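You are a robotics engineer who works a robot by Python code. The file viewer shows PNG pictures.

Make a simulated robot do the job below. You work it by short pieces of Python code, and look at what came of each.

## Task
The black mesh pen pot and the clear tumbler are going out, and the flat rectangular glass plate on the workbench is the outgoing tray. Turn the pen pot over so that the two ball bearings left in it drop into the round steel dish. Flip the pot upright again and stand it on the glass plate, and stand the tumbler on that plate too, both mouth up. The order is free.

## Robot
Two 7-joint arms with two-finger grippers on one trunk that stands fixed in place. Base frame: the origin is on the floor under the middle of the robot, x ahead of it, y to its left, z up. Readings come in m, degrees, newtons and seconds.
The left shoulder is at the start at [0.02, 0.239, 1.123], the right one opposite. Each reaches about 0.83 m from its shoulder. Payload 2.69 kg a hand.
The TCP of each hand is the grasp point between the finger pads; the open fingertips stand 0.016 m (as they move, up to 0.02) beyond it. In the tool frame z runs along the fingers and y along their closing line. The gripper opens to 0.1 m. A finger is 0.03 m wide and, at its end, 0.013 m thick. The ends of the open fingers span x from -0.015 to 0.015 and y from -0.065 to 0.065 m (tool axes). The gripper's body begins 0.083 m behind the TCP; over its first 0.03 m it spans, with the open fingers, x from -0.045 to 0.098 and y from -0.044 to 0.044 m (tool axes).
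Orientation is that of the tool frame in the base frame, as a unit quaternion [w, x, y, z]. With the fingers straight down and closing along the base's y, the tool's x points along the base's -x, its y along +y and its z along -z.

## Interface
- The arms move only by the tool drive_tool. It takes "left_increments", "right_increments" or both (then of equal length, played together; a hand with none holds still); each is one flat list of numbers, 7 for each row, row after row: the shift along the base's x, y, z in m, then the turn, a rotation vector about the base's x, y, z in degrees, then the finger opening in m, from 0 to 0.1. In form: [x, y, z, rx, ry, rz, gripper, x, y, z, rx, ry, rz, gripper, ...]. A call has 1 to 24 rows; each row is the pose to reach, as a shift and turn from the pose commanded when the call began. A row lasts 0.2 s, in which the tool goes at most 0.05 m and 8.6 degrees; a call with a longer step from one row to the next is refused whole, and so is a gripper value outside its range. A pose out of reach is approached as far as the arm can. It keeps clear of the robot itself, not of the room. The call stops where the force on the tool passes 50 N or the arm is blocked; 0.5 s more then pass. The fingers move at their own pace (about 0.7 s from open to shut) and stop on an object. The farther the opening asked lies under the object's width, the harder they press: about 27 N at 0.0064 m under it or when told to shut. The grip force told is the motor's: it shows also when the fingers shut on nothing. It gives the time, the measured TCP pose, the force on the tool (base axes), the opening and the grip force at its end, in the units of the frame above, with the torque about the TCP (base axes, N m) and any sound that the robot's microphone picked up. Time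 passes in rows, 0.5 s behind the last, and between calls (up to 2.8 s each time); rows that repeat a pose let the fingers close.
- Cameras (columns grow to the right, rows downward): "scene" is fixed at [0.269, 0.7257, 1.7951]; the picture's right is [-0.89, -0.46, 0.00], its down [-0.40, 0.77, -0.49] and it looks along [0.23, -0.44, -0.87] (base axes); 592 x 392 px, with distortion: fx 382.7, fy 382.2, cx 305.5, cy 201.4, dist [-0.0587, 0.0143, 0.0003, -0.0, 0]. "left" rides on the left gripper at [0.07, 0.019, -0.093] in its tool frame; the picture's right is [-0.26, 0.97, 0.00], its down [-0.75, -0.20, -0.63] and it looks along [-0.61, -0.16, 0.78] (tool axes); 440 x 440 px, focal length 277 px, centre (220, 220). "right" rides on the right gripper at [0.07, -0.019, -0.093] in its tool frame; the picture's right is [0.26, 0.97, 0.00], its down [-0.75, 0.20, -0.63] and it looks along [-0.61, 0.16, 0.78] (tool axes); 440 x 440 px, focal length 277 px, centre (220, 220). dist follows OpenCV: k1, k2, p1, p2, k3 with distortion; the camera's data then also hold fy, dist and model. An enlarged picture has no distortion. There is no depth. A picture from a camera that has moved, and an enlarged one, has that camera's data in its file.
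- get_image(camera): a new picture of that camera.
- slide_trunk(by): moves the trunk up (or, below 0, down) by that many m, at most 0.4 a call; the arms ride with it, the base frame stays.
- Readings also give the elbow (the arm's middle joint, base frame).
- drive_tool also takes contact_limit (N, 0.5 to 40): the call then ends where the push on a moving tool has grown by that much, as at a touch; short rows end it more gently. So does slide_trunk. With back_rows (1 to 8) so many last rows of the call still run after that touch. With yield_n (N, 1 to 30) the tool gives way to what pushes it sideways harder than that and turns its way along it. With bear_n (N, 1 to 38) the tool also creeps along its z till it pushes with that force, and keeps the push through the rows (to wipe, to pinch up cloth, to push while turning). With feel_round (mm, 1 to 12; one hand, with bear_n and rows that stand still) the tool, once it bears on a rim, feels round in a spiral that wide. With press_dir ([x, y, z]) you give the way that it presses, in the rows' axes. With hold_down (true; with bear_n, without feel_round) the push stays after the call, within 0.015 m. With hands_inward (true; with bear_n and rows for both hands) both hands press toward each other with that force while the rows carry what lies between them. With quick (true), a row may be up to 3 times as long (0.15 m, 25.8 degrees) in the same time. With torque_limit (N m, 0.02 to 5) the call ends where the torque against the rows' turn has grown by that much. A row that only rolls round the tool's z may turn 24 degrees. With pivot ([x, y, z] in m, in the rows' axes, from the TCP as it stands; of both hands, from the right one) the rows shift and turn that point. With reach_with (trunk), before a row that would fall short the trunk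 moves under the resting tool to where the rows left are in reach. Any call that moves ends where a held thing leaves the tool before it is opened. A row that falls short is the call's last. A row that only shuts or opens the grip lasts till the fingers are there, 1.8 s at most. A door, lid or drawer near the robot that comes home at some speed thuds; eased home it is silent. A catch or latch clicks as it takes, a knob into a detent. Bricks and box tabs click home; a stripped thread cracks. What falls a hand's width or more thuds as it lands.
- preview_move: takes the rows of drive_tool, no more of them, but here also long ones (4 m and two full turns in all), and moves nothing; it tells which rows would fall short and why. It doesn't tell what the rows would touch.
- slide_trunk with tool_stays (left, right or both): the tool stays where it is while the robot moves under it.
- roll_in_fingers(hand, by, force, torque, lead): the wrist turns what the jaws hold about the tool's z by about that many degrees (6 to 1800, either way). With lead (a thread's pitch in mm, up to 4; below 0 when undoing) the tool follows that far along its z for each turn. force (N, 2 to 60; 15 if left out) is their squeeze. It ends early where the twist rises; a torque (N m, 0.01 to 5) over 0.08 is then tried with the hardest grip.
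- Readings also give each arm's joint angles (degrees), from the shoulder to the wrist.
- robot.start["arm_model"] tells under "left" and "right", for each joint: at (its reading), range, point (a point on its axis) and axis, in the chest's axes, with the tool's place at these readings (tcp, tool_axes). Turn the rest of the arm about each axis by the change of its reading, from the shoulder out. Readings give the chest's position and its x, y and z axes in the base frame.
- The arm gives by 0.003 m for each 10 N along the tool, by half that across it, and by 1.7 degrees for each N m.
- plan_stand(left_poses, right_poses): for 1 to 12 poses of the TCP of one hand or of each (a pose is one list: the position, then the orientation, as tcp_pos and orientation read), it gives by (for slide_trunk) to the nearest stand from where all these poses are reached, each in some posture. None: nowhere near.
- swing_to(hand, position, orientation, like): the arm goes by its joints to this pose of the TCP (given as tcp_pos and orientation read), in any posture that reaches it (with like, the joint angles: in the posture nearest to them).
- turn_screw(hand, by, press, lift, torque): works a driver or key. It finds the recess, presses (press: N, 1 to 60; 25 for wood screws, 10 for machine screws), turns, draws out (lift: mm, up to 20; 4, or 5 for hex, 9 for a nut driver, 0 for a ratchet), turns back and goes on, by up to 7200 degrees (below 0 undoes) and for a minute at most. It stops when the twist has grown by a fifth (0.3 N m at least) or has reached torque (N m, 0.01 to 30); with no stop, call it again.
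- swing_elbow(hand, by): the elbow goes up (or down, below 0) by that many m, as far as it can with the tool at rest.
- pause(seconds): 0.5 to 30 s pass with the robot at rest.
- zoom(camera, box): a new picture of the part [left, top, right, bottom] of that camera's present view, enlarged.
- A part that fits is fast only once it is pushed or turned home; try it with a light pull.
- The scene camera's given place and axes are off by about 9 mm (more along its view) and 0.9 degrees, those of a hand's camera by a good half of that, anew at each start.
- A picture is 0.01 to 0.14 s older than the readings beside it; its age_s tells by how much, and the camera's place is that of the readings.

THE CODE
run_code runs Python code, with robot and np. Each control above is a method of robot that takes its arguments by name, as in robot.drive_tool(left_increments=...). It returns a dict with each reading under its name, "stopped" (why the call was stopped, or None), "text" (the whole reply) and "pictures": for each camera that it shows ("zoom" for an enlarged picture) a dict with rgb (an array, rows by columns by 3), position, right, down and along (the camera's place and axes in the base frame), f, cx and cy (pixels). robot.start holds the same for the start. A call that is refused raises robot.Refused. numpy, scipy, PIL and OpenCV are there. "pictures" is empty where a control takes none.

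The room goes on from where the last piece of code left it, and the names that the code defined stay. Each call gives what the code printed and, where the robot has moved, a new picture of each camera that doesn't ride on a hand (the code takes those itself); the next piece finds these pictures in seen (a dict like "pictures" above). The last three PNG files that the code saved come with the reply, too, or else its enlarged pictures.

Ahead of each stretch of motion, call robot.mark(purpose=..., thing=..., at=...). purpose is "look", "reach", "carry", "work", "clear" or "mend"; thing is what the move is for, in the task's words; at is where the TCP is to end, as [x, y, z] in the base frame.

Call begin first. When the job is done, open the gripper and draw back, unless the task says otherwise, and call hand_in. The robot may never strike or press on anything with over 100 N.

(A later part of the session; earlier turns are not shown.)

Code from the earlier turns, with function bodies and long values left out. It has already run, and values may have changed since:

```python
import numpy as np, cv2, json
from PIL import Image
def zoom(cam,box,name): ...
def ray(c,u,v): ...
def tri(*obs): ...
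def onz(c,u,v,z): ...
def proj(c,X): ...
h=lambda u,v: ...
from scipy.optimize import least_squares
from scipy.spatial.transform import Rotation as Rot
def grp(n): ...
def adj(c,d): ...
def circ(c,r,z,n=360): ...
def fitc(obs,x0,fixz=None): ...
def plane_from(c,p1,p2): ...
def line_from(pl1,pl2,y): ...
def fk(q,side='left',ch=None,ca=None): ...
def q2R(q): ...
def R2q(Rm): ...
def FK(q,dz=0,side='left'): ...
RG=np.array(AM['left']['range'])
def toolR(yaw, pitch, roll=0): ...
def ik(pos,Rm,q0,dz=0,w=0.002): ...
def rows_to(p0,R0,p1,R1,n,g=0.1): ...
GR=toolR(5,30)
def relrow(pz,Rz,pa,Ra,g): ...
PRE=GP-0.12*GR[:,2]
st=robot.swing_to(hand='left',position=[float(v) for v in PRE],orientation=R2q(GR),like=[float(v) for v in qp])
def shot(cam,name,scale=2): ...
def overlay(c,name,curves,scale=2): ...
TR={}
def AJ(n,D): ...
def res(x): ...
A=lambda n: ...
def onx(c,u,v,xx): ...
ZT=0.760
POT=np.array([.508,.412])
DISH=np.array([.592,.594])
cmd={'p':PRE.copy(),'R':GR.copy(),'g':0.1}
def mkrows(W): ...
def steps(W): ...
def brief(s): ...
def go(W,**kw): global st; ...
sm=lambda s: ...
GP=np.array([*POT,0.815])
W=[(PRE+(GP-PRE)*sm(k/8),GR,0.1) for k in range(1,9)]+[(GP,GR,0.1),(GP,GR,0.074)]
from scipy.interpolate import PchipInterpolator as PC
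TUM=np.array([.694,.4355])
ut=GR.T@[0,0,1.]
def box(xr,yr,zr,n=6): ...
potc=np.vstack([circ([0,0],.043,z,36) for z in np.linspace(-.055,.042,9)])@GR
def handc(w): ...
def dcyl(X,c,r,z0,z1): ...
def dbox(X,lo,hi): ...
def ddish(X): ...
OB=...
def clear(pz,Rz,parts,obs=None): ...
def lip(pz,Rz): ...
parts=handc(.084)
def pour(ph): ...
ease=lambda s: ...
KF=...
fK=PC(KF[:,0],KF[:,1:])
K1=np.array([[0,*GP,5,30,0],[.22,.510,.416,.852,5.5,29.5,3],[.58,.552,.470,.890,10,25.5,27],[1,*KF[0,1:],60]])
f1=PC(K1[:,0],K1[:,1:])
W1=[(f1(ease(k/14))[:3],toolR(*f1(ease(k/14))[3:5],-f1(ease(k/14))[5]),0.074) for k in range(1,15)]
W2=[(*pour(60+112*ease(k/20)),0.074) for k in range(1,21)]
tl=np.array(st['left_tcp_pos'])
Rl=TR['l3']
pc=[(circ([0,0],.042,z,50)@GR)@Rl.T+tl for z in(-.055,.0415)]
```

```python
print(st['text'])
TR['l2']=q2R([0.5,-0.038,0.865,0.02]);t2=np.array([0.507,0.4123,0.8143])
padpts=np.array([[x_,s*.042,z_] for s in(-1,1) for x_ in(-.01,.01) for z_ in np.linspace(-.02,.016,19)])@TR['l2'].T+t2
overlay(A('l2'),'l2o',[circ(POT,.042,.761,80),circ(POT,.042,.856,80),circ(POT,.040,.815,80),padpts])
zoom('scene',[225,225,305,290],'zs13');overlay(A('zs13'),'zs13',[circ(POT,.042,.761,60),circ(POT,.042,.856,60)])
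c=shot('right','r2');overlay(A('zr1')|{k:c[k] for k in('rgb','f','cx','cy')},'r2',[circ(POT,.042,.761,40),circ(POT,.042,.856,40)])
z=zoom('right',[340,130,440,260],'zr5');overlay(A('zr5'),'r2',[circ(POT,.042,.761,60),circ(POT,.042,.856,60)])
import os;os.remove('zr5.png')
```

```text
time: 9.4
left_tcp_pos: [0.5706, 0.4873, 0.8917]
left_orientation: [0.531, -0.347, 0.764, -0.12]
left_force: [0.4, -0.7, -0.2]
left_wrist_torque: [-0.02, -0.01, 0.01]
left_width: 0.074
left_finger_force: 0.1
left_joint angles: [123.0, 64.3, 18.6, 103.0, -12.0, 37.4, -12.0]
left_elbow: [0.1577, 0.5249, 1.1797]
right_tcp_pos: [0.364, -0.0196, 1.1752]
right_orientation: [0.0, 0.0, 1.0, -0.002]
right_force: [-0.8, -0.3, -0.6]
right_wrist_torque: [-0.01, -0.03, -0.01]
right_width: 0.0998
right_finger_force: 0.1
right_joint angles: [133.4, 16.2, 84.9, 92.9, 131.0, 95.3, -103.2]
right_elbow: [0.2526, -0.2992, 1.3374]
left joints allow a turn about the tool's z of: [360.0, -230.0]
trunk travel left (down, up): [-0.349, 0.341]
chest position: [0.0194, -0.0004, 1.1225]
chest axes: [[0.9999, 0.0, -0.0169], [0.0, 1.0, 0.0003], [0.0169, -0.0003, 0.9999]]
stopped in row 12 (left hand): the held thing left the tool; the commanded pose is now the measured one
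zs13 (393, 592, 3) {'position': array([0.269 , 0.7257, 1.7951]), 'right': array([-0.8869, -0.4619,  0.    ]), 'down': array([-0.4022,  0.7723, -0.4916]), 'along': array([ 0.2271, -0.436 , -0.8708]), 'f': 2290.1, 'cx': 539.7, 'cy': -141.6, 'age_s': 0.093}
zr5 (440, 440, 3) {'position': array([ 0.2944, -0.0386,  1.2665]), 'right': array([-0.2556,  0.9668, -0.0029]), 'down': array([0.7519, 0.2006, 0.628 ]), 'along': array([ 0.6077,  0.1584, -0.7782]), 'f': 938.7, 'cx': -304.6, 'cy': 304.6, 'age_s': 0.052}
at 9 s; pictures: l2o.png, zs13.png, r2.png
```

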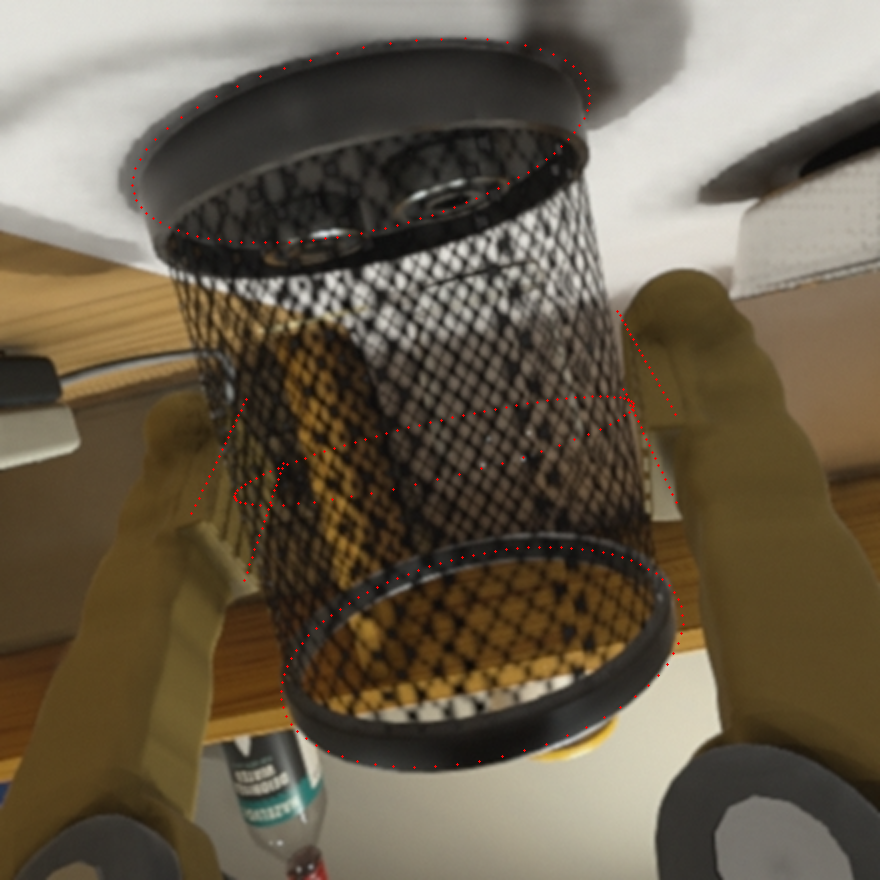

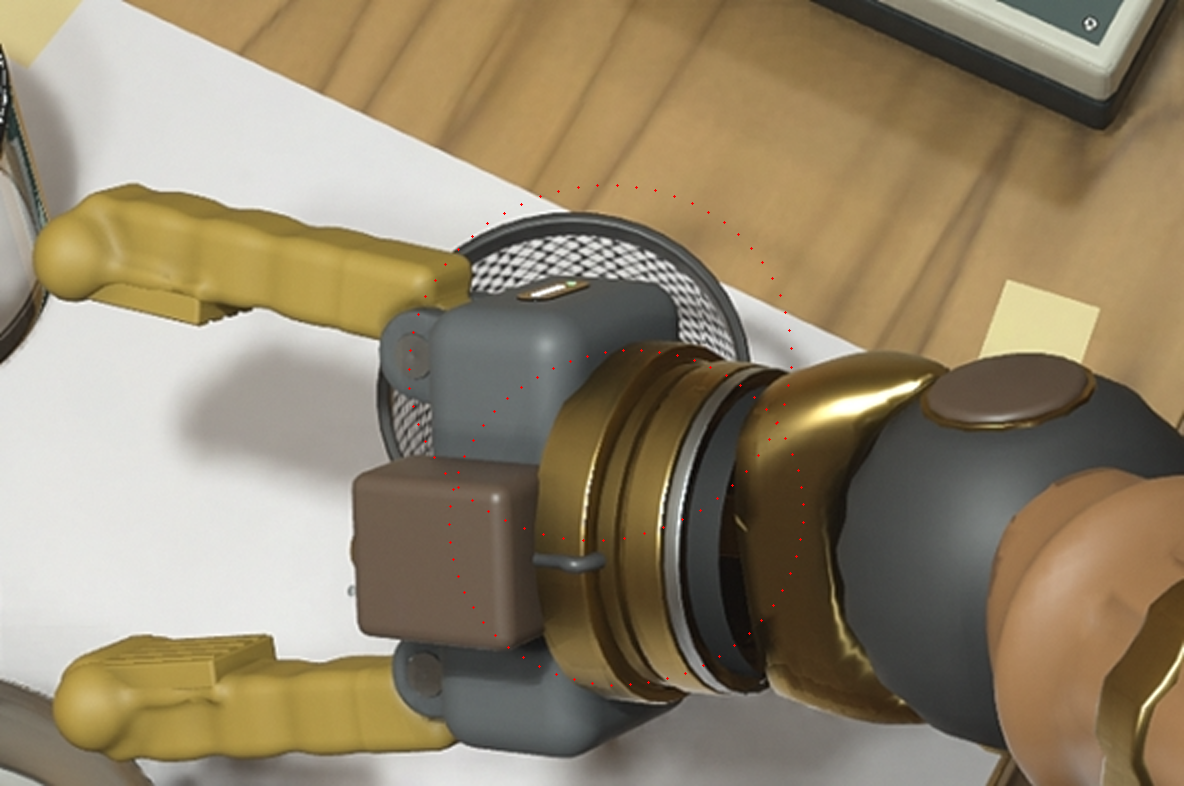

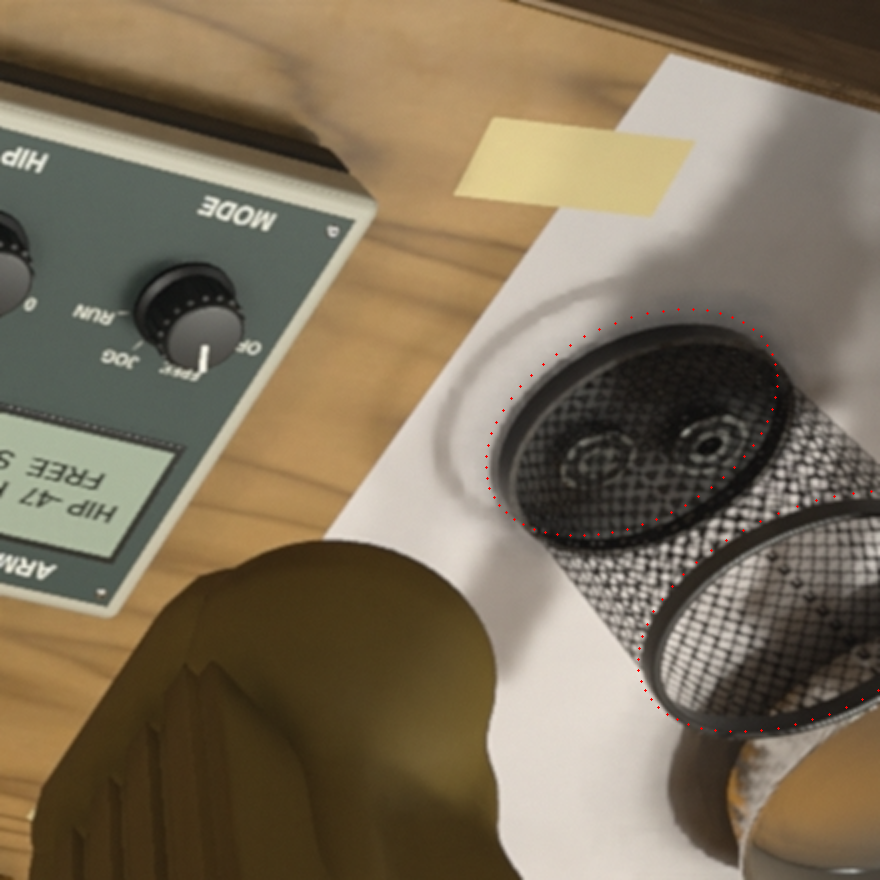

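```python
print('cam',A('l3')['position'].round(4), 'cmd',cmd)
print('rim scene',fitc([(A('zs13'),[(188,203),(200,160),(232,125),(290,106),(340,124),(366,155),(374,178),(193,227)])],[.51,.42,.042,.856],0.856))
print('rim left',fitc([(A('l3'),[(0,33),(100,67),(200,98),(255,109),(305,92),(330,60),(348,15)])],[.51,.42,.042,.856],0.855))
POT2=np.array([.512,.420])
OB['pot']=lambda X:dcyl(X,POT2,.043,.76,.857)
Rc=cmd['R'];zc=Rc[:,2];yaw0=np.degrees(np.arctan2(zc[1],zc[0]));pit0=np.degrees(np.arcsin(-zc[2]))
roll0=Rot.from_matrix(toolR(yaw0,pit0).T@Rc).as_rotvec(degrees=True)[2];print(yaw0,pit0,roll0)
GR2=toolR(5,5,-180);GP2=np.array([*POT2,.815]);PRE2=GP2-0.115*GR2[:,2]+[0,0,.012]
K=np.array([[0,*cmd['p'],yaw0,pit0,roll0],[.2,.535,.465,.920,10,21,-55],[.45,.465,.435,.935,8,16,-97],[.72,.405,.415,.895,6,10,-140],[1,*PRE2,5,5,-180]])
f=PC(K[:,0],K[:,1:]);e2=lambda s:0.6*s+0.4*sm(s)
W=[]
for k in range(1,25):
    v=f(e2(k/24));W.append((v[:3],toolR(*v[3:6]),0.1 if k>8 else 0.074))
for (pz,Rz,g),s_ in zip(W,steps(W)): print(pz.round(3),s_,clear(pz,Rz,handc(g)))
print(clear(cmd['p'],cmd['R'],handc(.074)))
print(robot.preview_move(left_increments=mkrows(W))['text'])
Wt=W[3::4]+[(GP2,GR2,.1),(GP2+[0,0,.08],GR2,.1),(np.array([.57,.62,.89]),toolR(15,12,-120),.1),(np.array([.58,.63,.89]),toolR(15,18,-70),.1),(np.array([.585,.6,.88]),toolR(15,20,-10),.1)]
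print(robot.preview_move(left_increments=mkrows(Wt))['text'])
```

```text
cam [0.4678 0.4406 0.8665] cmd {'p': array([0.5706, 0.4873, 0.8917]), 'R': array([[-0.19563483, -0.40258839,  0.89423129],
       [-0.65734968,  0.73050758,  0.18506776],
       [-0.72774887, -0.55161695, -0.40755408]]), 'g': 0.074}
rim scene (array([0.5119, 0.4212, 0.0408, 0.856 ]), np.float64(0.95))
rim left (array([0.5157, 0.3917, 0.0702, 0.856 ]), np.float64(5.95))
11.692710899604585 24.051278251381895 -37.16129249029978
[0.567 0.484 0.896] (0.007, 1.6) [(-0.007, 'cam', 'pot'), (0.025, 'body', 'pot'), (0.038, 'fing', 'pot')]
[0.562 0.481 0.902] (0.008, 2.2) [(-0.001, 'cam', 'pot'), (0.028, 'body', 'pot'), (0.036, 'fing', 'pot')]
[0.556 0.477 0.907] (0.009, 2.8) [(0.006, 'cam', 'pot'), (0.033, 'body', 'pot'), (0.034, 'fing', 'pot')]
[0.549 0.473 0.912] (0.01, 3.5) [(0.013, 'cam', 'pot'), (0.031, 'fing', 'pot'), (0.036, 'body', 'pot')]
[0.541 0.468 0.917] (0.01, 4.2) [(0.022, 'cam', 'pot'), (0.026, 'fing', 'pot'), (0.041, 'body', 'pot')]
[0.532 0.464 0.921] (0.011, 4.8) [(0.019, 'fing', 'pot'), (0.032, 'cam', 'pot'), (0.047, 'body', 'pot')]
[0.521 0.458 0.925] (0.013, 6.3) [(0.01, 'fing', 'pot'), (0.045, 'cam', 'pot'), (0.056, 'body', 'pot')]
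[0.507 0.452 0.929] (0.015, 7.7) [(0.01, 'fing', 'pot'), (0.06, 'cam', 'pot'), (0.068, 'body', 'pot')]
[0.493 0.446 0.932] (0.016, 8.7) [(0.001, 'fing', 'pot'), (0.076, 'cam', 'pot'), (0.083, 'body', 'pot')]
[0.478 0.44  0.934] (0.016, 9.0) [(0.005, 'fing', 'pot'), (0.091, 'cam', 'pot'), (0.098, 'body', 'pot')]
[0.465 0.435 0.935] (0.014, 8.6) [(0.007, 'fing', 'pot'), (0.102, 'fing', 'table'), (0.105, 'cam', 'pot')]
[0.452 0.43  0.933] (0.014, 8.1) [(0.015, 'fing', 'pot'), (0.099, 'fing', 'table'), (0.118, 'cam', 'pot')]
[0.438 0.426 0.927] (0.016, 8.1) [(0.026, 'fing', 'pot'), (0.094, 'fing', 'table'), (0.116, 'fing', 'pend')]
[0.424 0.422 0.918] (0.016, 8.0) [(0.036, 'fing', 'pot'), (0.088, 'fing', 'table'), (0.105, 'fing', 'pend')]
[0.414 0.418 0.909] (0.015, 7.7) [(0.046, 'fing', 'pot'), (0.082, 'fing', 'table'), (0.096, 'fing', 'pend')]
[0.407 0.416 0.899] (0.012, 7.4) [(0.053, 'fing', 'pot'), (0.077, 'fing', 'table'), (0.09, 'fing', 'pend')]
[0.404 0.414 0.891] (0.009, 7.0) [(0.056, 'fing', 'pot'), (0.074, 'fing', 'table'), (0.085, 'fing', 'pend')]
[0.402 0.413 0.883] (0.009, 6.7) [(0.058, 'fing', 'pot'), (0.072, 'fing', 'table'), (0.082, 'fing', 'pend')]
[0.401 0.412 0.874] (0.009, 6.2) [(0.06, 'fing', 'pot'), (0.07, 'fing', 'table'), (0.079, 'fing', 'pend')]
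[0.4   0.411 0.866] (0.008, 5.8) [(0.062, 'fing', 'pot'), (0.067, 'fing', 'table'), (0.076, 'fing', 'pend')]
[0.399 0.411 0.858] (0.008, 5.3) [(0.063, 'fing', 'pot'), (0.065, 'fing', 'table'), (0.074, 'fing', 'pend')]
[0.398 0.41  0.85 ] (0.008, 4.8) [(0.062, 'fing', 'pot'), (0.063, 'fing', 'table'), (0.072, 'fing', 'pend')]
[0.398 0.41  0.843] (0.007, 4.3) [(0.061, 'fing', 'table'), (0.062, 'fing', 'pot'), (0.07, 'fing', 'pend')]
[0.398 0.41  0.837] (0.006, 3.7) [(0.059, 'fing', 'table'), (0.063, 'fing', 'pot'), (0.069, 'fing', 'pend')]
[(-0.01, 'cam', 'pot'), (0.022, 'body', 'pot'), (0.038, 'fing', 'dish')]
every row is in reach
every row is in reach
at 9 s; pictures: scene
```

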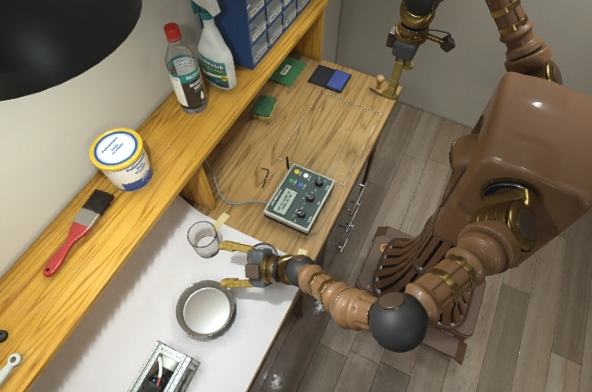

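```python
K=np.array([[0,*cmd['p'],yaw0,pit0,roll0],[.17,.535,.468,.925,10.5,21.5,-56],[.42,.468,.438,.950,8.5,16.5,-95],[.7,.405,.416,.905,6.5,10.5,-137],[1,*PRE2,5,5,-180]])
f=PC(K[:,0],K[:,1:]);e2=lambda s:0.55*s+0.45*sm(s)
W=[]
for k in range(1,25):
    v=f(e2(k/24));W.append((v[:3],toolR(*v[3:6]),0.1 if k>12 else 0.074))
print(steps(W));cl=[clear(pz,Rz,handc(g))[0] for pz,Rz,g in W];print(cl)
assert max(s_[1] for s_ in steps(W))<8.55 and min(c_[0] for c_ in cl[3:])>0.015
robot.mark(purpose='mend',thing='black mesh pen pot',at=[float(v) for v in PRE2])
go(W)
c=shot('left','l4');TR['l4']=q2R(st['left_orientation'])
cv=[circ(POT2,.042,.761,60),circ(POT2,.042,.856,60),circ(DISH,.075,.80,80),circ(TUM,.0405,.852,40)]
overlay(A('l4'),'l4',cv)
zoom('scene',[215,215,375,321],'zs14');overlay(A('zs14'),'zs14',cv)
```

```text
[(0.008, 2.4), (0.009, 2.9), (0.01, 3.6), (0.011, 4.2), (0.012, 4.9), (0.013, 5.7), (0.015, 6.7), (0.016, 7.5), (0.016, 8.0), (0.015, 8.0), (0.014, 7.8), (0.016, 7.7), (0.017, 7.7), (0.017, 7.6), (0.015, 7.4), (0.011, 7.2), (0.009, 6.9), (0.01, 6.6), (0.01, 6.2), (0.009, 5.8), (0.009, 5.3), (0.008, 4.8), (0.007, 4.2), (0.007, 3.5)]
[(-0.005, 'cam', 'pot'), (0.002, 'cam', 'pot'), (0.009, 'cam', 'pot'), (0.019, 'cam', 'pot'), (0.026, 'fing', 'pot'), (0.019, 'fing', 'pot'), (0.018, 'fing', 'pot'), (0.024, 'fing', 'pot'), (0.029, 'fing', 'pot'), (0.033, 'fing', 'pot'), (0.033, 'fing', 'pot'), (0.032, 'fing', 'pot'), (0.033, 'fing', 'pot'), (0.043, 'fing', 'pot'), (0.05, 'fing', 'pot'), (0.054, 'fing', 'pot'), (0.056, 'fing', 'pot'), (0.058, 'fing', 'pot'), (0.06, 'fing', 'pot'), (0.062, 'fing', 'pot'), (0.063, 'fing', 'pot'), (0.062, 'fing', 'pot'), (0.062, 'fing', 'pot'), (0.059, 'fing', 'table')]
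stopped None
time: 15.5
left_tcp_pos: [0.3964, 0.4107, 0.8369]
left_orientation: [-0.032, 0.738, 0.028, 0.673]
left_force: [-0.2, 1.2, 0.7]
left_wrist_torque: [0.04, -0.03, -0.05]
left_width: 0.0999
left_finger_force: 0.2
left_joint angles: [143.6, 148.7, 13.9, 124.1, -39.3, 12.5, 72.5]
left_elbow: [-0.1183, 0.4106, 0.882]
left joints allow a turn about the tool's z of: [300.0, -100.0]
zs14 (393, 592, 3) {'position': array([0.269 , 0.7257, 1.7951]), 'right': array([-0.8869, -0.4619,  0.    ]), 'down': array([-0.4022,  0.7723, -0.4916]), 'along': array([ 0.2271, -0.436 , -0.8708]), 'f': 1401.3, 'cx': 334.7, 'cy': -49.9, 'age_s': 0.106}
at 16 s; pictures: scene, l4.png, zs14.png
```

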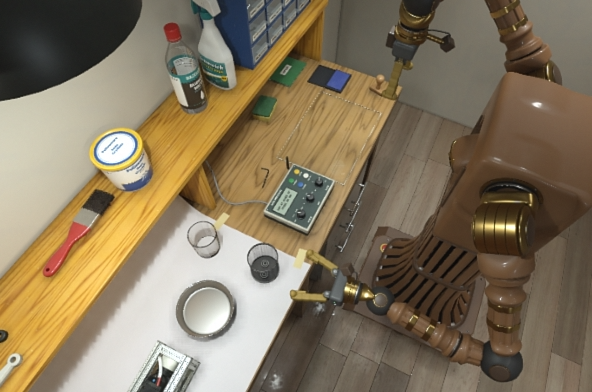

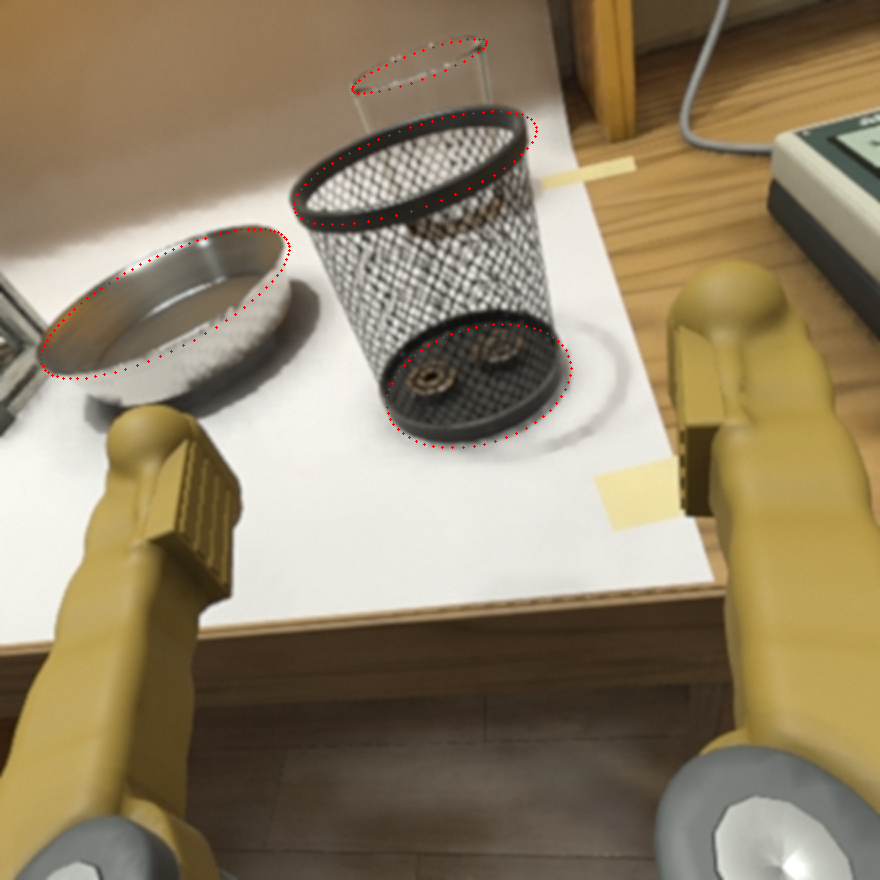

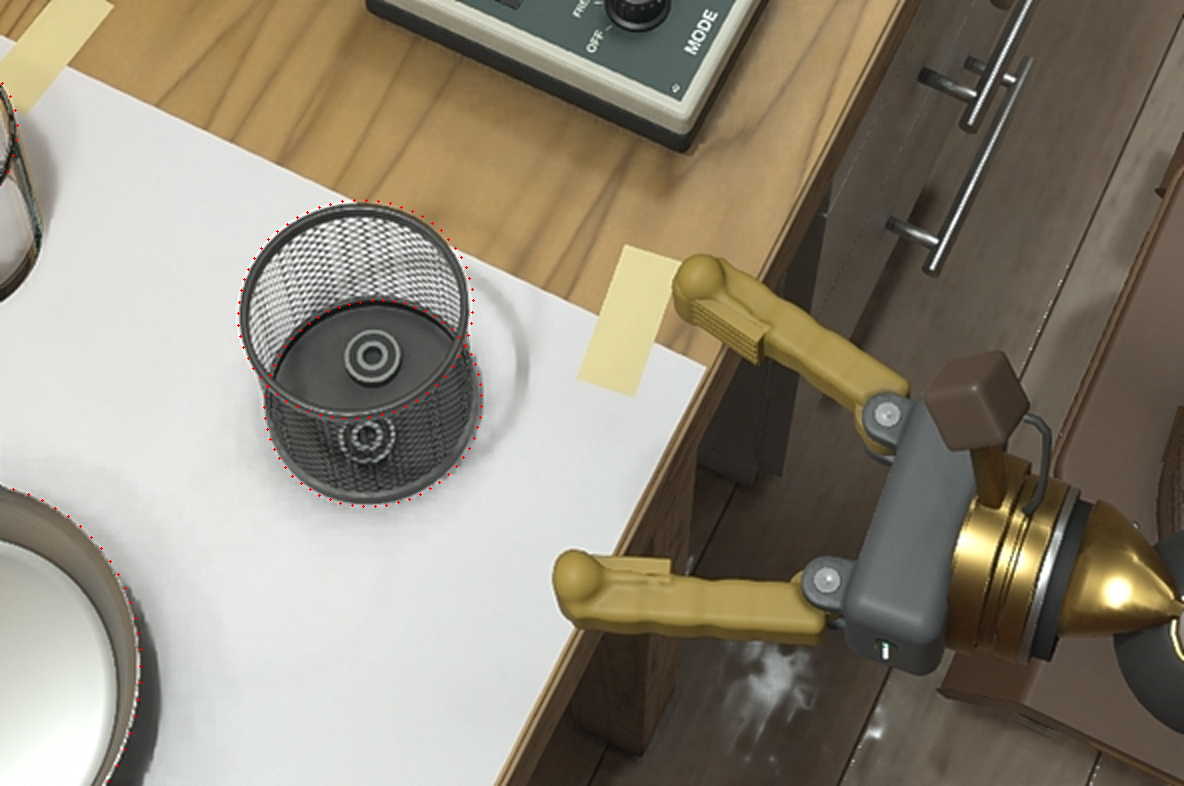

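```python
tl=np.array(st['left_tcp_pos']);Rl=TR['l4']
z=zoom('scene',[283,243,353,313],'zs15')
Image.fromarray(z['rgb']).resize((1184,786),Image.LANCZOS).save('zs15.png')
def intool(c,u,v,xt):
    o,d=ray(c,u,v);o=Rl.T@(o-tl);d=Rl.T@d;return (o+d*(xt-o[0])/d[0]).round(4)
for nm,(u,v,xt) in {'pivA':(886,413,.012),'pivB':(827,578,.012),'ballA':(700,282,0),'ballB':(578,575,0),'padA front top':(692,303,.01),'padA rear top':(762,340,.01),'padB front':(603,558,.01),'padB rear':(670,560,.01),'shaftB in':(675,577,.005),'shaftB in2':(795,582,.005)}.items():
    print(nm,intool(A('zs14'),u/2,v/2,xt))
print('pot',fitc([(A('zs14'),[(120,158),(180,101),(234.5,152),(176,209),(138,118),(217,115),(218,192),(136,193)]),(A('l4'),[(145,99),(264,62),(170,112),(225,54)])],[.51,.42,.042,.856]))
print('pot',fitc([(A('zs14'),[(132,200),(185,252),(240,195),(148,238),(224,235)]),(A('l4'),[(192,200),(225,221),(283,180),(260,211)])],[.51,.42,.042,.761]))
```

```text
zs15 (393, 592, 3) {'position': array([0.269 , 0.7257, 1.7951]), 'right': array([-0.8869, -0.4619,  0.    ]), 'down': array([-0.4022,  0.7723, -0.4916]), 'along': array([ 0.2271, -0.436 , -0.8708]), 'f': 2126.1, 'cx': 225.8, 'cy': -231.8, 'age_s': 0.106}
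pivA [ 0.012   0.0334 -0.0757]
pivB [ 0.012  -0.0305 -0.0762]
ballA [0.     0.0637 0.007 ]
ballB [ 0.     -0.0553  0.0072]
padA front top [0.01   0.0507 0.0046]
padA rear top [ 0.01    0.0456 -0.0244]
padB front [ 0.01   -0.0497 -0.0008]
padB rear [ 0.01   -0.0424 -0.0229]
shaftB in [ 0.005  -0.0459 -0.0258]
shaftB in2 [ 0.005  -0.0333 -0.0654]
pot (array([0.5109, 0.4213, 0.0417, 0.8586]), np.float64(4.41))
pot (array([0.5117, 0.4207, 0.0414, 0.7644]), np.float64(0.36))
at 16 s; pictures: zs15.png
```

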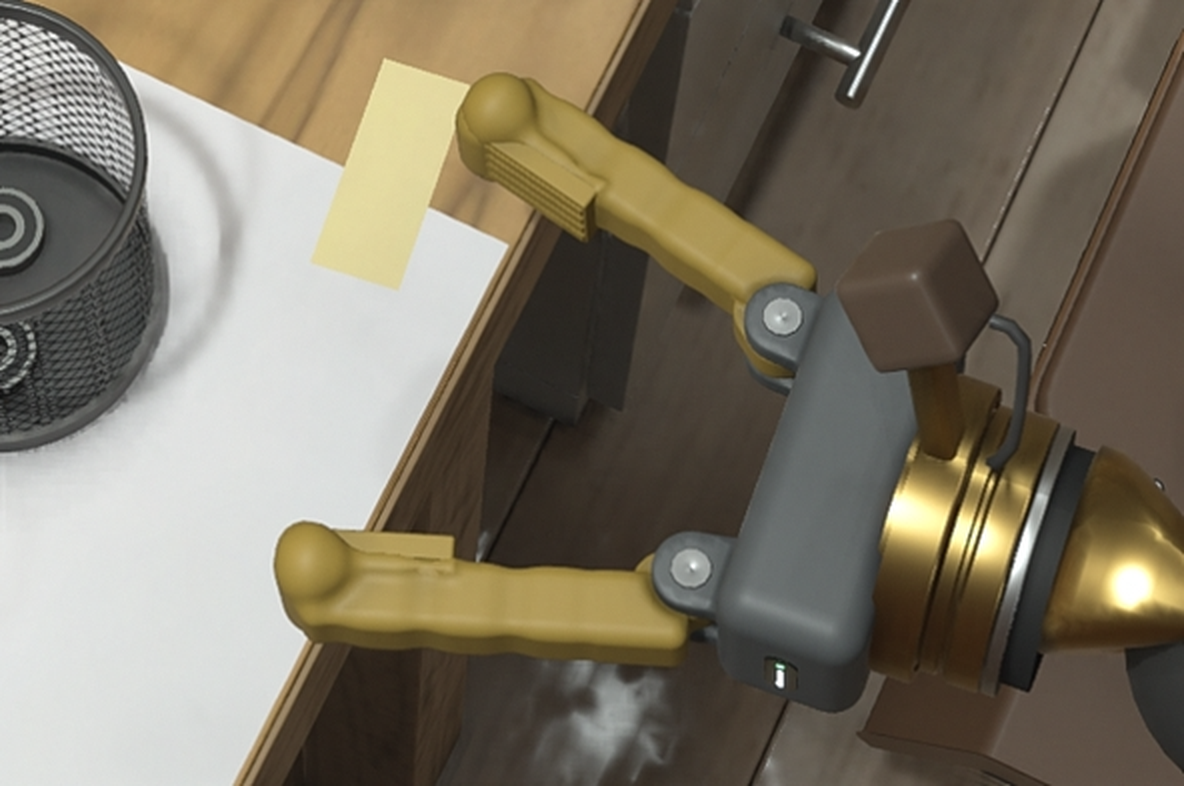

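```python
POT2=np.array([.512,.421])
GP2=np.array([*POT2,.815])+0.008*np.array([GR2[0,2],GR2[1,2],0])
pa=cmd['p'].copy()
W=[]
for k in range(1,9):
    s=sm(k/8);pz=pa+(GP2-pa)*s;pz[2]=pa[2]+(GP2[2]-pa[2])*sm(min(1,k/7));W.append((pz,GR2,.1))
W+=[(GP2,GR2,.1),(GP2,GR2,.06),(GP2,GR2,.06),(GP2,GR2,.06)]
robot.mark(purpose='mend',thing='black mesh pen pot',at=[float(v) for v in GP2])
go(W)
c=shot('left','l5');TR['l5']=q2R(st['left_orientation'])
cv=[circ(POT2,.042,.761,60),circ(POT2,.042,.856,60)]
overlay(A('l5'),'l5',cv)
zoom('scene',[235,228,315,298],'zs16');overlay(A('zs16'),'zs16',cv)
```

```text
stopped None
time: 17.4
left_tcp_pos: [0.5032, 0.4201, 0.8161]
left_orientation: [-0.034, 0.737, 0.028, 0.674]
left_force: [-0.4, 0.0, -0.2]
left_wrist_torque: [-0.03, -0.01, -0.03]
left_width: 0.0999
left_finger_force: 0.1
left_joint angles: [166.6, 141.4, -1.2, 105.9, -43.7, 16.0, 80.9]
left_elbow: [-0.0078, 0.4371, 0.8725]
left hand out of reach, approached as far as the arm can: row 7 (row 7: joint 1 at its end (1 is at the shoulder); short by 0.011 m and 0.0 degrees)
left joints allow a turn about the tool's z of: [260.0, -110.0]
zs16 (393, 592, 3) {'position': array([0.269 , 0.7257, 1.7951]), 'right': array([-0.8869, -0.4619,  0.    ]), 'down': array([-0.4022,  0.7723, -0.4916]), 'along': array([ 0.2271, -0.436 , -0.8708]), 'f': 2126.1, 'cx': 466.5, 'cy': -147.9, 'age_s': 0.042}
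at 17 s; pictures: scene, l5.png, zs16.png
```

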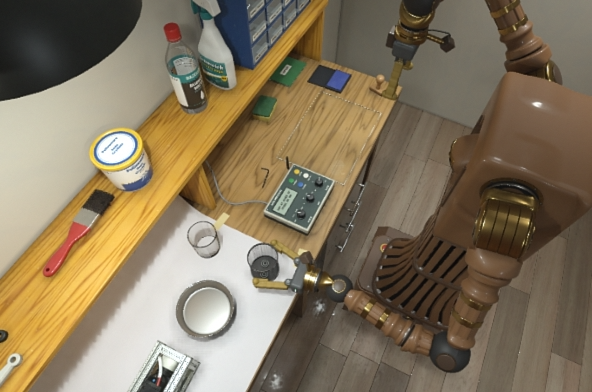

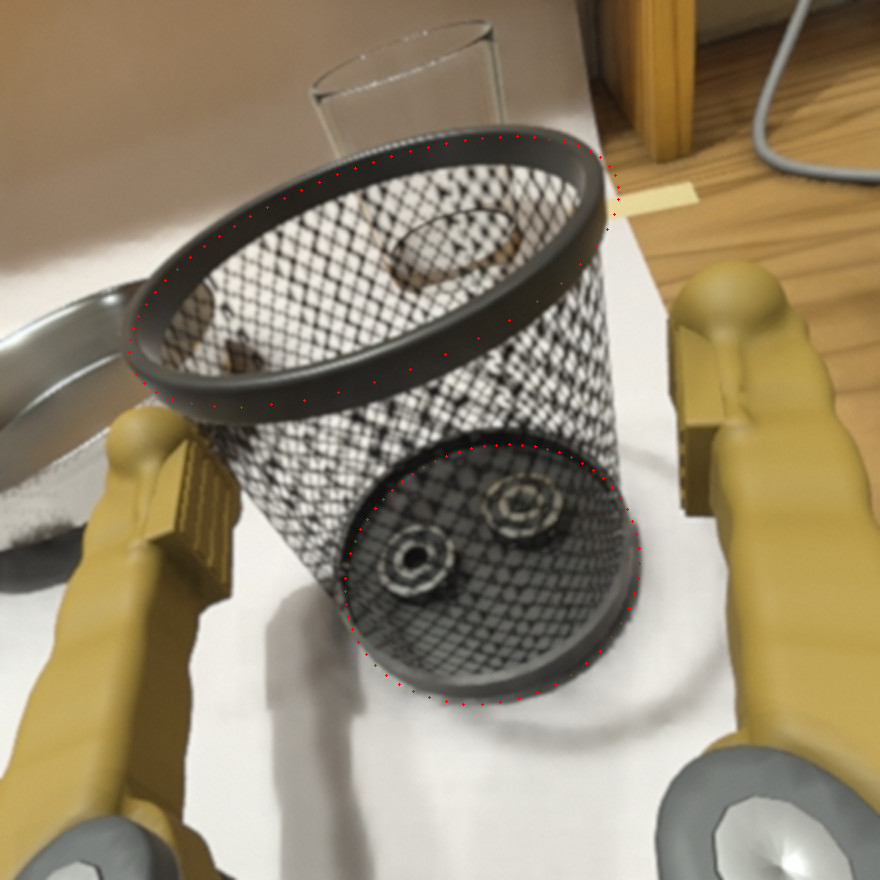

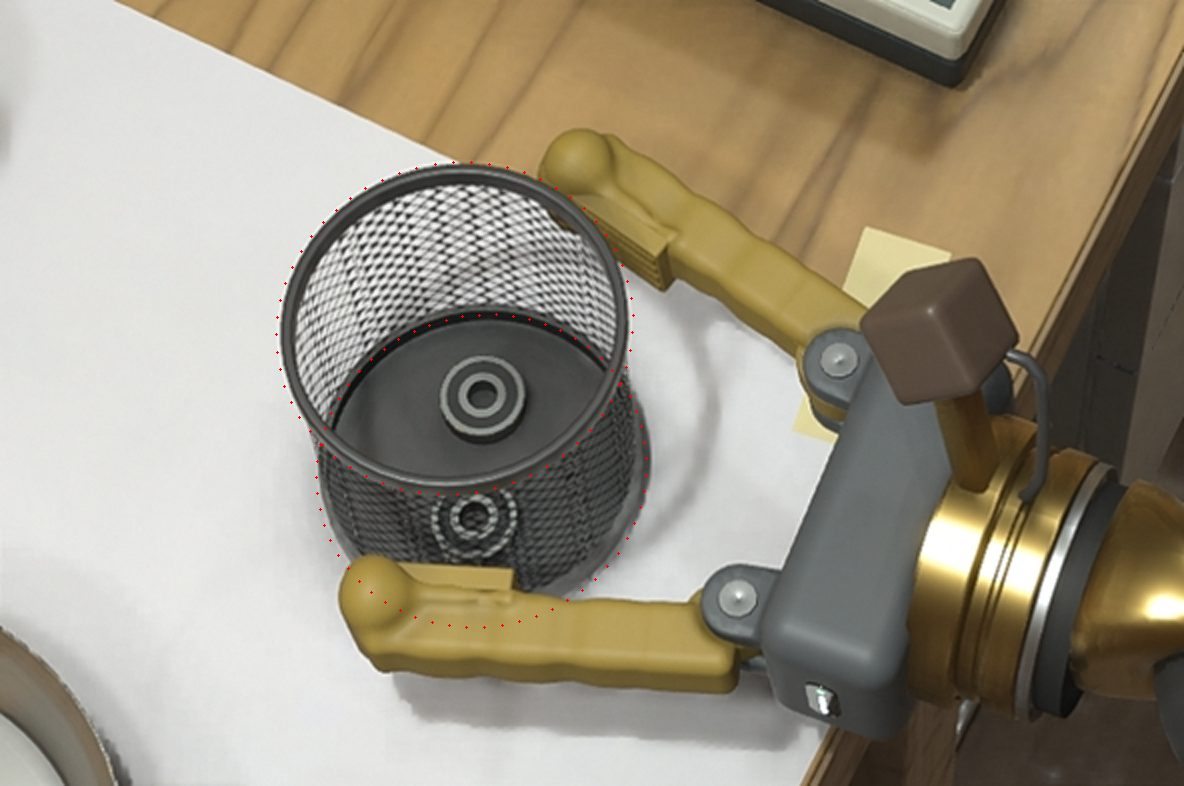

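```python
cmd.update(p=np.array(st['left_tcp_pos']),R=GR2.copy(),g=0.1)
qn=np.array(st['left_joint angles']);tq,Rq,Pq=FK(qn);print(tq,Pq[3])
def ik_el(pos,Rm,q0,ez):
    def f(q):
        t,Rq,P=FK(q)
        return np.r_[(t-pos)*100,Rot.from_matrix(Rq@Rm.T).as_rotvec()*20,(P[3][2]-ez)*10,(q-q0)*0.001]
    s=least_squares(f,np.clip(q0,RG[:,0]+.01,RG[:,1]-.01),bounds=(RG[:,0],RG[:,1]));return s.x,np.linalg.norm(s.fun[:7])
q=qn.copy()
for ez in np.arange(.87,1.18,.03):
    q,e=ik_el(tq,Rq,q,ez);print(round(ez,2),q.round(0),round(e,3),FK(q)[2][3].round(2))
Wt=[(GP2,GR2,.1),(GP2+[0,0,.08],GR2,.1),(np.array([.57,.62,.89]),toolR(15,12,-120),.1),(np.array([.58,.63,.89]),toolR(15,18,-70),.1),(np.array([.585,.6,.88]),toolR(15,20,-10),.1)]
print(robot.preview_move(left_increments=mkrows(Wt))['text'])
```

```text
[0.48975102 0.42014346 0.82423373] [-0.00892437  0.44009575  0.87016978]
0.87 [167. 141.  -1. 106. -44.  16.  81.] 0.0 [-0.01  0.44  0.87]
0.9 [168. 133.  -9. 106. -55.  23. 100.] 0.002 [0.   0.47 0.9 ]
0.93 [170. 126. -17. 106. -58.  29. 108.] 0.066 [0.01 0.49 0.92]
0.96 [170. 126. -17. 106. -58.  29. 109.] 0.355 [0.01 0.5  0.93]
0.99 [170. 125. -17. 106. -58.  30. 109.] 0.644 [0.02 0.5  0.93]
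1.02 [170. 125. -18. 106. -58.  30. 110.] 0.933 [0.02 0.5  0.93]
1.05 [170. 124. -18. 106. -58.  30. 110.] 1.223 [0.02 0.5  0.93]
1.08 [170. 124. -18. 106. -58.  31. 111.] 1.512 [0.02 0.5  0.93]
1.11 [170. 123. -19. 107. -58.  31. 111.] 1.802 [0.02 0.5  0.94]
1.14 [170. 123. -19. 107. -58.  31. 112.] 2.092 [0.02 0.51 0.94]
1.17 [170. 122. -19. 107. -58.  31. 112.] 2.382 [0.02 0.51 0.94]
left hand would fall short: row 1, 2, 3, 4, 5 (row 1: joint 1, 2 at its end (1 is at the shoulder); short by 0.016 m and 0.0 degrees; another posture of the arm reaches the last pose; with reach_with the robot looks for a place from which the rows are in reach)
at 17 s; pictures: scene
```

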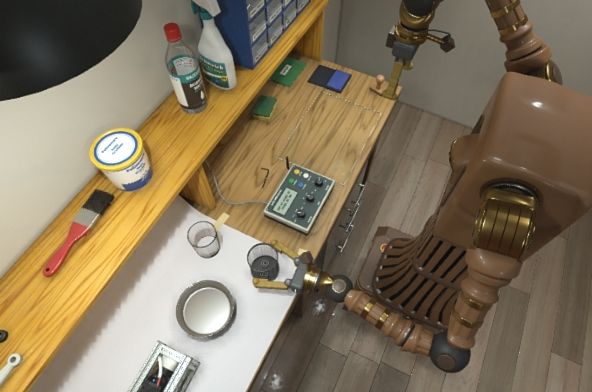

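```python
OFF=np.array(st['left_tcp_pos'])-tq;print('offset',OFF)
hc=handc(.1)
def swingcheck(qa,qb,n=21):
    m=[];ts=[]
    for s in np.linspace(0,1,n):
        t,Rq,P=FK(qa+(qb-qa)*s);t=t+OFF;ts.append(t);m.append(clear(t,Rq,hc)[0])
    ts=np.array(ts);return min(m),ts.min(0).round(2),ts.max(0).round(2),np.linalg.norm(np.diff(ts,axis=0),axis=1).sum().round(3)
B=np.array([.425,.413,.83])
for Ap in([.41,.412,.83],[.40,.41,.87],[.39,.41,.92]):
    Ap=np.array(Ap);qa=qn.copy()
    for s in np.linspace(0,1,6)[1:]:
        qa,e=ik(cmd['p']+(Ap-cmd['p'])*s-OFF,GR2,qa)
    print('A',Ap,qa.round(0),round(e,3),FK(qa)[2][3].round(2))
    qb=np.array([110,70,30,125,-20,70,120.])
    for ez in(1.2,1.16,1.13,1.10):
        qb,e=ik_el(B-OFF,GR2,qb,ez);print('  ',ez,qb.round(0),round(e,3),FK(qb)[2][3].round(2),swingcheck(qa,qb))
```

```text
offset [ 1.34489767e-02 -4.34604917e-05 -8.13372939e-03]
A [0.41  0.412 0.83 ] [146. 144.  10. 122. -46.  16.  82.] 0.0 [-0.1   0.43  0.89]
   1.2 [102.  39.  -8. 120. -36. 102. 168.] 0.552 [0.27 0.45 1.15] ((0.012, 'fing', 'table'), array([0.39, 0.41, 0.8 ]), array([0.43, 0.5 , 0.83]), np.float64(0.202))
   1.16 [102.  39.  -8. 120. -36. 102. 168.] 0.157 [0.27 0.45 1.14] ((0.011, 'fing', 'table'), array([0.38, 0.41, 0.8 ]), array([0.43, 0.5 , 0.83]), np.float64(0.204))
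   1.13 [102.  58.   5. 120. -47.  89. 152.] 0.004 [0.19 0.51 1.13] ((0.022, 'fing', 'pot'), array([0.39, 0.41, 0.81]), array([0.42, 0.49, 0.83]), np.float64(0.187))
   1.1 [ 93.  74.  24. 120. -54.  75. 142.] 0.004 [0.12 0.55 1.1 ] ((0.023, 'fing', 'pot'), array([0.38, 0.41, 0.82]), array([0.42, 0.51, 0.84]), np.float64(0.222))
A [0.4  0.41 0.87] [140. 137.  14. 130. -39.  23.  82.] 0.0 [-0.11  0.46  0.93]
   1.2 [102.  39.  -8. 120. -36. 102. 168.] 0.552 [0.27 0.45 1.15] ((0.02, 'fing', 'table'), array([0.38, 0.41, 0.81]), array([0.43, 0.48, 0.87]), np.float64(0.182))
   1.16 [102.  39.  -8. 120. -36. 102. 168.] 0.157 [0.27 0.45 1.14] ((0.019, 'fing', 'table'), array([0.38, 0.41, 0.81]), array([0.43, 0.48, 0.87]), np.float64(0.184))
   1.13 [102.  58.   5. 120. -47.  89. 152.] 0.004 [0.19 0.51 1.13] ((0.025, 'fing', 'pot'), array([0.39, 0.41, 0.83]), array([0.42, 0.47, 0.87]), np.float64(0.154))
   1.1 [ 93.  74.  24. 120. -54.  75. 142.] 0.004 [0.12 0.55 1.1 ] ((0.025, 'fing', 'pot'), array([0.38, 0.41, 0.83]), array([0.42, 0.49, 0.87]), np.float64(0.175))
A [0.39 0.41 0.92] [133. 131.  22. 138. -30.  29.  80.] 0.0 [-0.11  0.49  0.96]
   1.2 [102.  39.  -8. 120. -36. 102. 168.] 0.552 [0.27 0.45 1.15] ((0.025, 'fing', 'table'), array([0.39, 0.41, 0.81]), array([0.43, 0.46, 0.92]), np.float64(0.185))
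   1.16 [102.  39.  -8. 120. -36. 102. 168.] 0.157 [0.27 0.45 1.14] ((0.024, 'fing', 'table'), array([0.39, 0.41, 0.81]), array([0.43, 0.46, 0.92]), np.float64(0.186))
   1.13 [102.  58.   5. 120. -47.  89. 152.] 0.004 [0.19 0.51 1.13] ((0.028, 'fing', 'pot'), array([0.39, 0.41, 0.83]), array([0.42, 0.45, 0.92]), np.float64(0.148))
   1.1 [ 93.  74.  24. 120. -54.  75. 142.] 0.004 [0.12 0.55 1.1 ] ((0.026, 'fing', 'pot'), array([0.39, 0.41, 0.83]), array([0.42, 0.47, 0.92]), np.float64(0.156))
at 17 s; pictures: none, as the robot has not moved
```

```python
def go(W,**kw):
    global st
    st=robot.drive_tool(left_increments=mkrows(W),**kw)
    if st['stopped'] is None and 'out of reach' not in st['text']: cmd.update(p=W[-1][0].copy(),R=W[-1][1].copy(),g=W[-1][2]);st['ok']=True
    else: cmd.update(p=np.array(st['left_tcp_pos']),R=q2R(st['left_orientation']));st['ok']=False
    brief(st);return st
Ap=np.array([.40,.411,.87]);pa=cmd['p'].copy()
W=[]
for k in range(1,7):
    s=ease(k/6);pz=pa+(Ap-pa)*s;pz[2]=pa[2]+(Ap[2]-pa[2])*s**1.6;W.append((pz,GR2,.1))
print(robot.preview_move(left_increments=mkrows(W))['text'])
B=np.array([.42,.413,.835])
robot.mark(purpose='mend',thing='black mesh pen pot',at=[float(v) for v in B])
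go(W)
qa=np.array(st['left_joint angles']);OFF=np.array(st['left_tcp_pos'])-FK(qa)[0]
qb,e=ik_el(B-OFF,GR2,np.array([93,74,24,120,-54,75,142.]),1.11);sc=swingcheck(qa,qb);print(qb.round(0),e,sc)
if st['ok'] and sc[0][0]>0.02:
    st=robot.swing_to(hand='left',position=[float(v) for v in B],orientation=R2q(GR2),like=[float(v) for v in qb]);brief(st)
    cmd.update(p=B.copy(),R=GR2.copy())
    Wt=[(GP2,GR2,.1),(GP2+[0,0,.08],GR2,.1),(np.array([.57,.62,.89]),toolR(15,12,-120),.1),(np.array([.58,.63,.89]),toolR(15,18,-70),.1),(np.array([.585,.6,.88]),toolR(15,20,-10),.1)]
    print(robot.preview_move(left_increments=mkrows(Wt))['text'])
c=shot('left','l6');TR['l6']=q2R(st['left_orientation']);overlay(A('l6'),'l6',cv)
```

```text
every row is in reach
stopped None
time: 19.2
left_tcp_pos: [0.4003, 0.4101, 0.8696]
left_orientation: [-0.034, 0.738, 0.029, 0.674]
left_force: [0.2, -0.1, 0.2]
left_wrist_torque: [-0.03, 0.02, -0.01]
left_width: 0.0999
left_finger_force: 0.1
left_joint angles: [139.7, 135.9, 12.5, 129.0, -45.9, 23.5, 88.1]
left_elbow: [-0.1068, 0.469, 0.932]
left joints allow a turn about the tool's z of: [300.0, -120.0]
[ 98.  72.  17. 121. -54.  78. 143.] 0.0009325620461230465 ((0.031, 'fing', 'pot'), array([0.39, 0.41, 0.84]), array([0.42, 0.47, 0.87]), np.float64(0.141))
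stopped None
time: 22.4
left_tcp_pos: [0.4201, 0.4131, 0.8343]
left_orientation: [-0.031, 0.735, 0.033, 0.676]
left_force: [-0.4, -0.1, -0.5]
left_wrist_torque: [0.0, -0.01, -0.01]
left_width: 0.0999
left_finger_force: 0.1
left_joint angles: [94.9, 71.7, 19.7, 120.3, -54.8, 79.2, 143.6]
left_elbow: [0.1331, 0.5424, 1.1113]
every row is in reach
at 22 s; pictures: scene, l6.png
```

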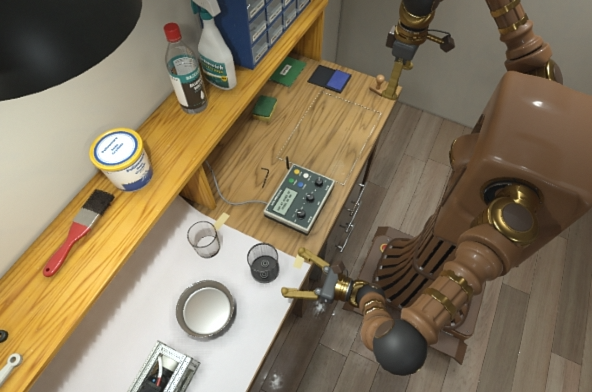

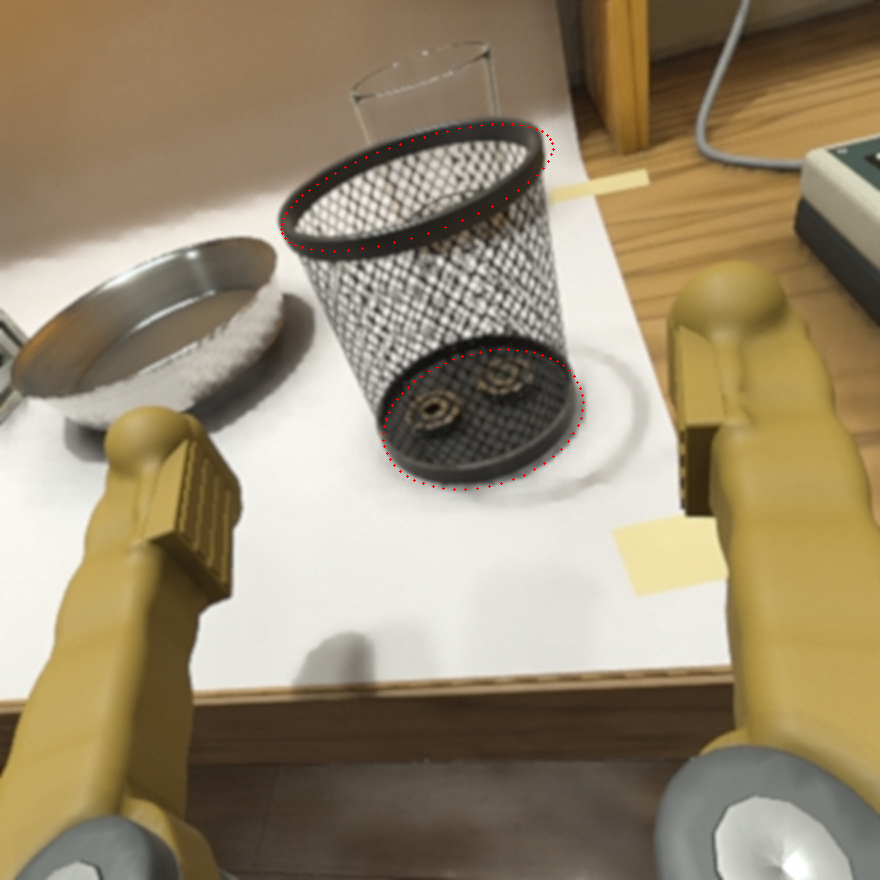

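```python
POT2=np.array([.512,.422])
GP2=np.array([*POT2,.815])+0.008*np.array([GR2[0,2],GR2[1,2],0])
pa=cmd['p'].copy();W=[]
for k in range(1,9):
    s=sm(k/8);pz=pa+(GP2-pa)*s;pz[2]=pa[2]+(GP2[2]-pa[2])*sm(min(1,k/7));W.append((pz,GR2,.1))
W+=[(GP2,GR2,.1),(GP2,GR2,.06),(GP2,GR2,.06),(GP2,GR2,.06)]
pv=robot.preview_move(left_increments=mkrows(W))['text'];print(pv)
if pv.startswith('every'):
    robot.mark(purpose='mend',thing='black mesh pen pot',at=[float(v) for v in GP2])
    go(W)
c=shot('left','l7');TR['l7']=q2R(st['left_orientation'])
cv=[circ(POT2,.042,.761,60),circ(POT2,.042,.856,60)]
overlay(A('l7'),'l7',cv)
zoom('scene',[235,228,315,298],'zs17');overlay(A('zs17'),'zs17',cv)
```

```text
every row is in reach
stopped None
time: 25.4
left_tcp_pos: [0.5205, 0.4234, 0.8163]
left_orientation: [-0.031, 0.735, 0.034, 0.676]
left_force: [0.1, 0.0, -0.3]
left_mean force: [-0.01, 0.04, 0.05]
left_wrist_torque: [-0.04, -0.05, 0.02]
left_width: 0.0851
left_finger_force: 26.8
left_joint angles: [90.3, 58.7, 27.9, 102.3, -45.1, 72.4, 152.4]
left_elbow: [0.1983, 0.5088, 1.1014]
left joints allow a turn about the tool's z of: [350.0, -20.0]
zs17 (393, 592, 3) {'position': array([0.269 , 0.7257, 1.7951]), 'right': array([-0.8869, -0.4619,  0.    ]), 'down': array([-0.4022,  0.7723, -0.4916]), 'along': array([ 0.2271, -0.436 , -0.8708]), 'f': 2126.1, 'cx': 466.5, 'cy': -147.9, 'age_s': 0.103}
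at 25 s; pictures: scene, l7.png, zs17.png
```

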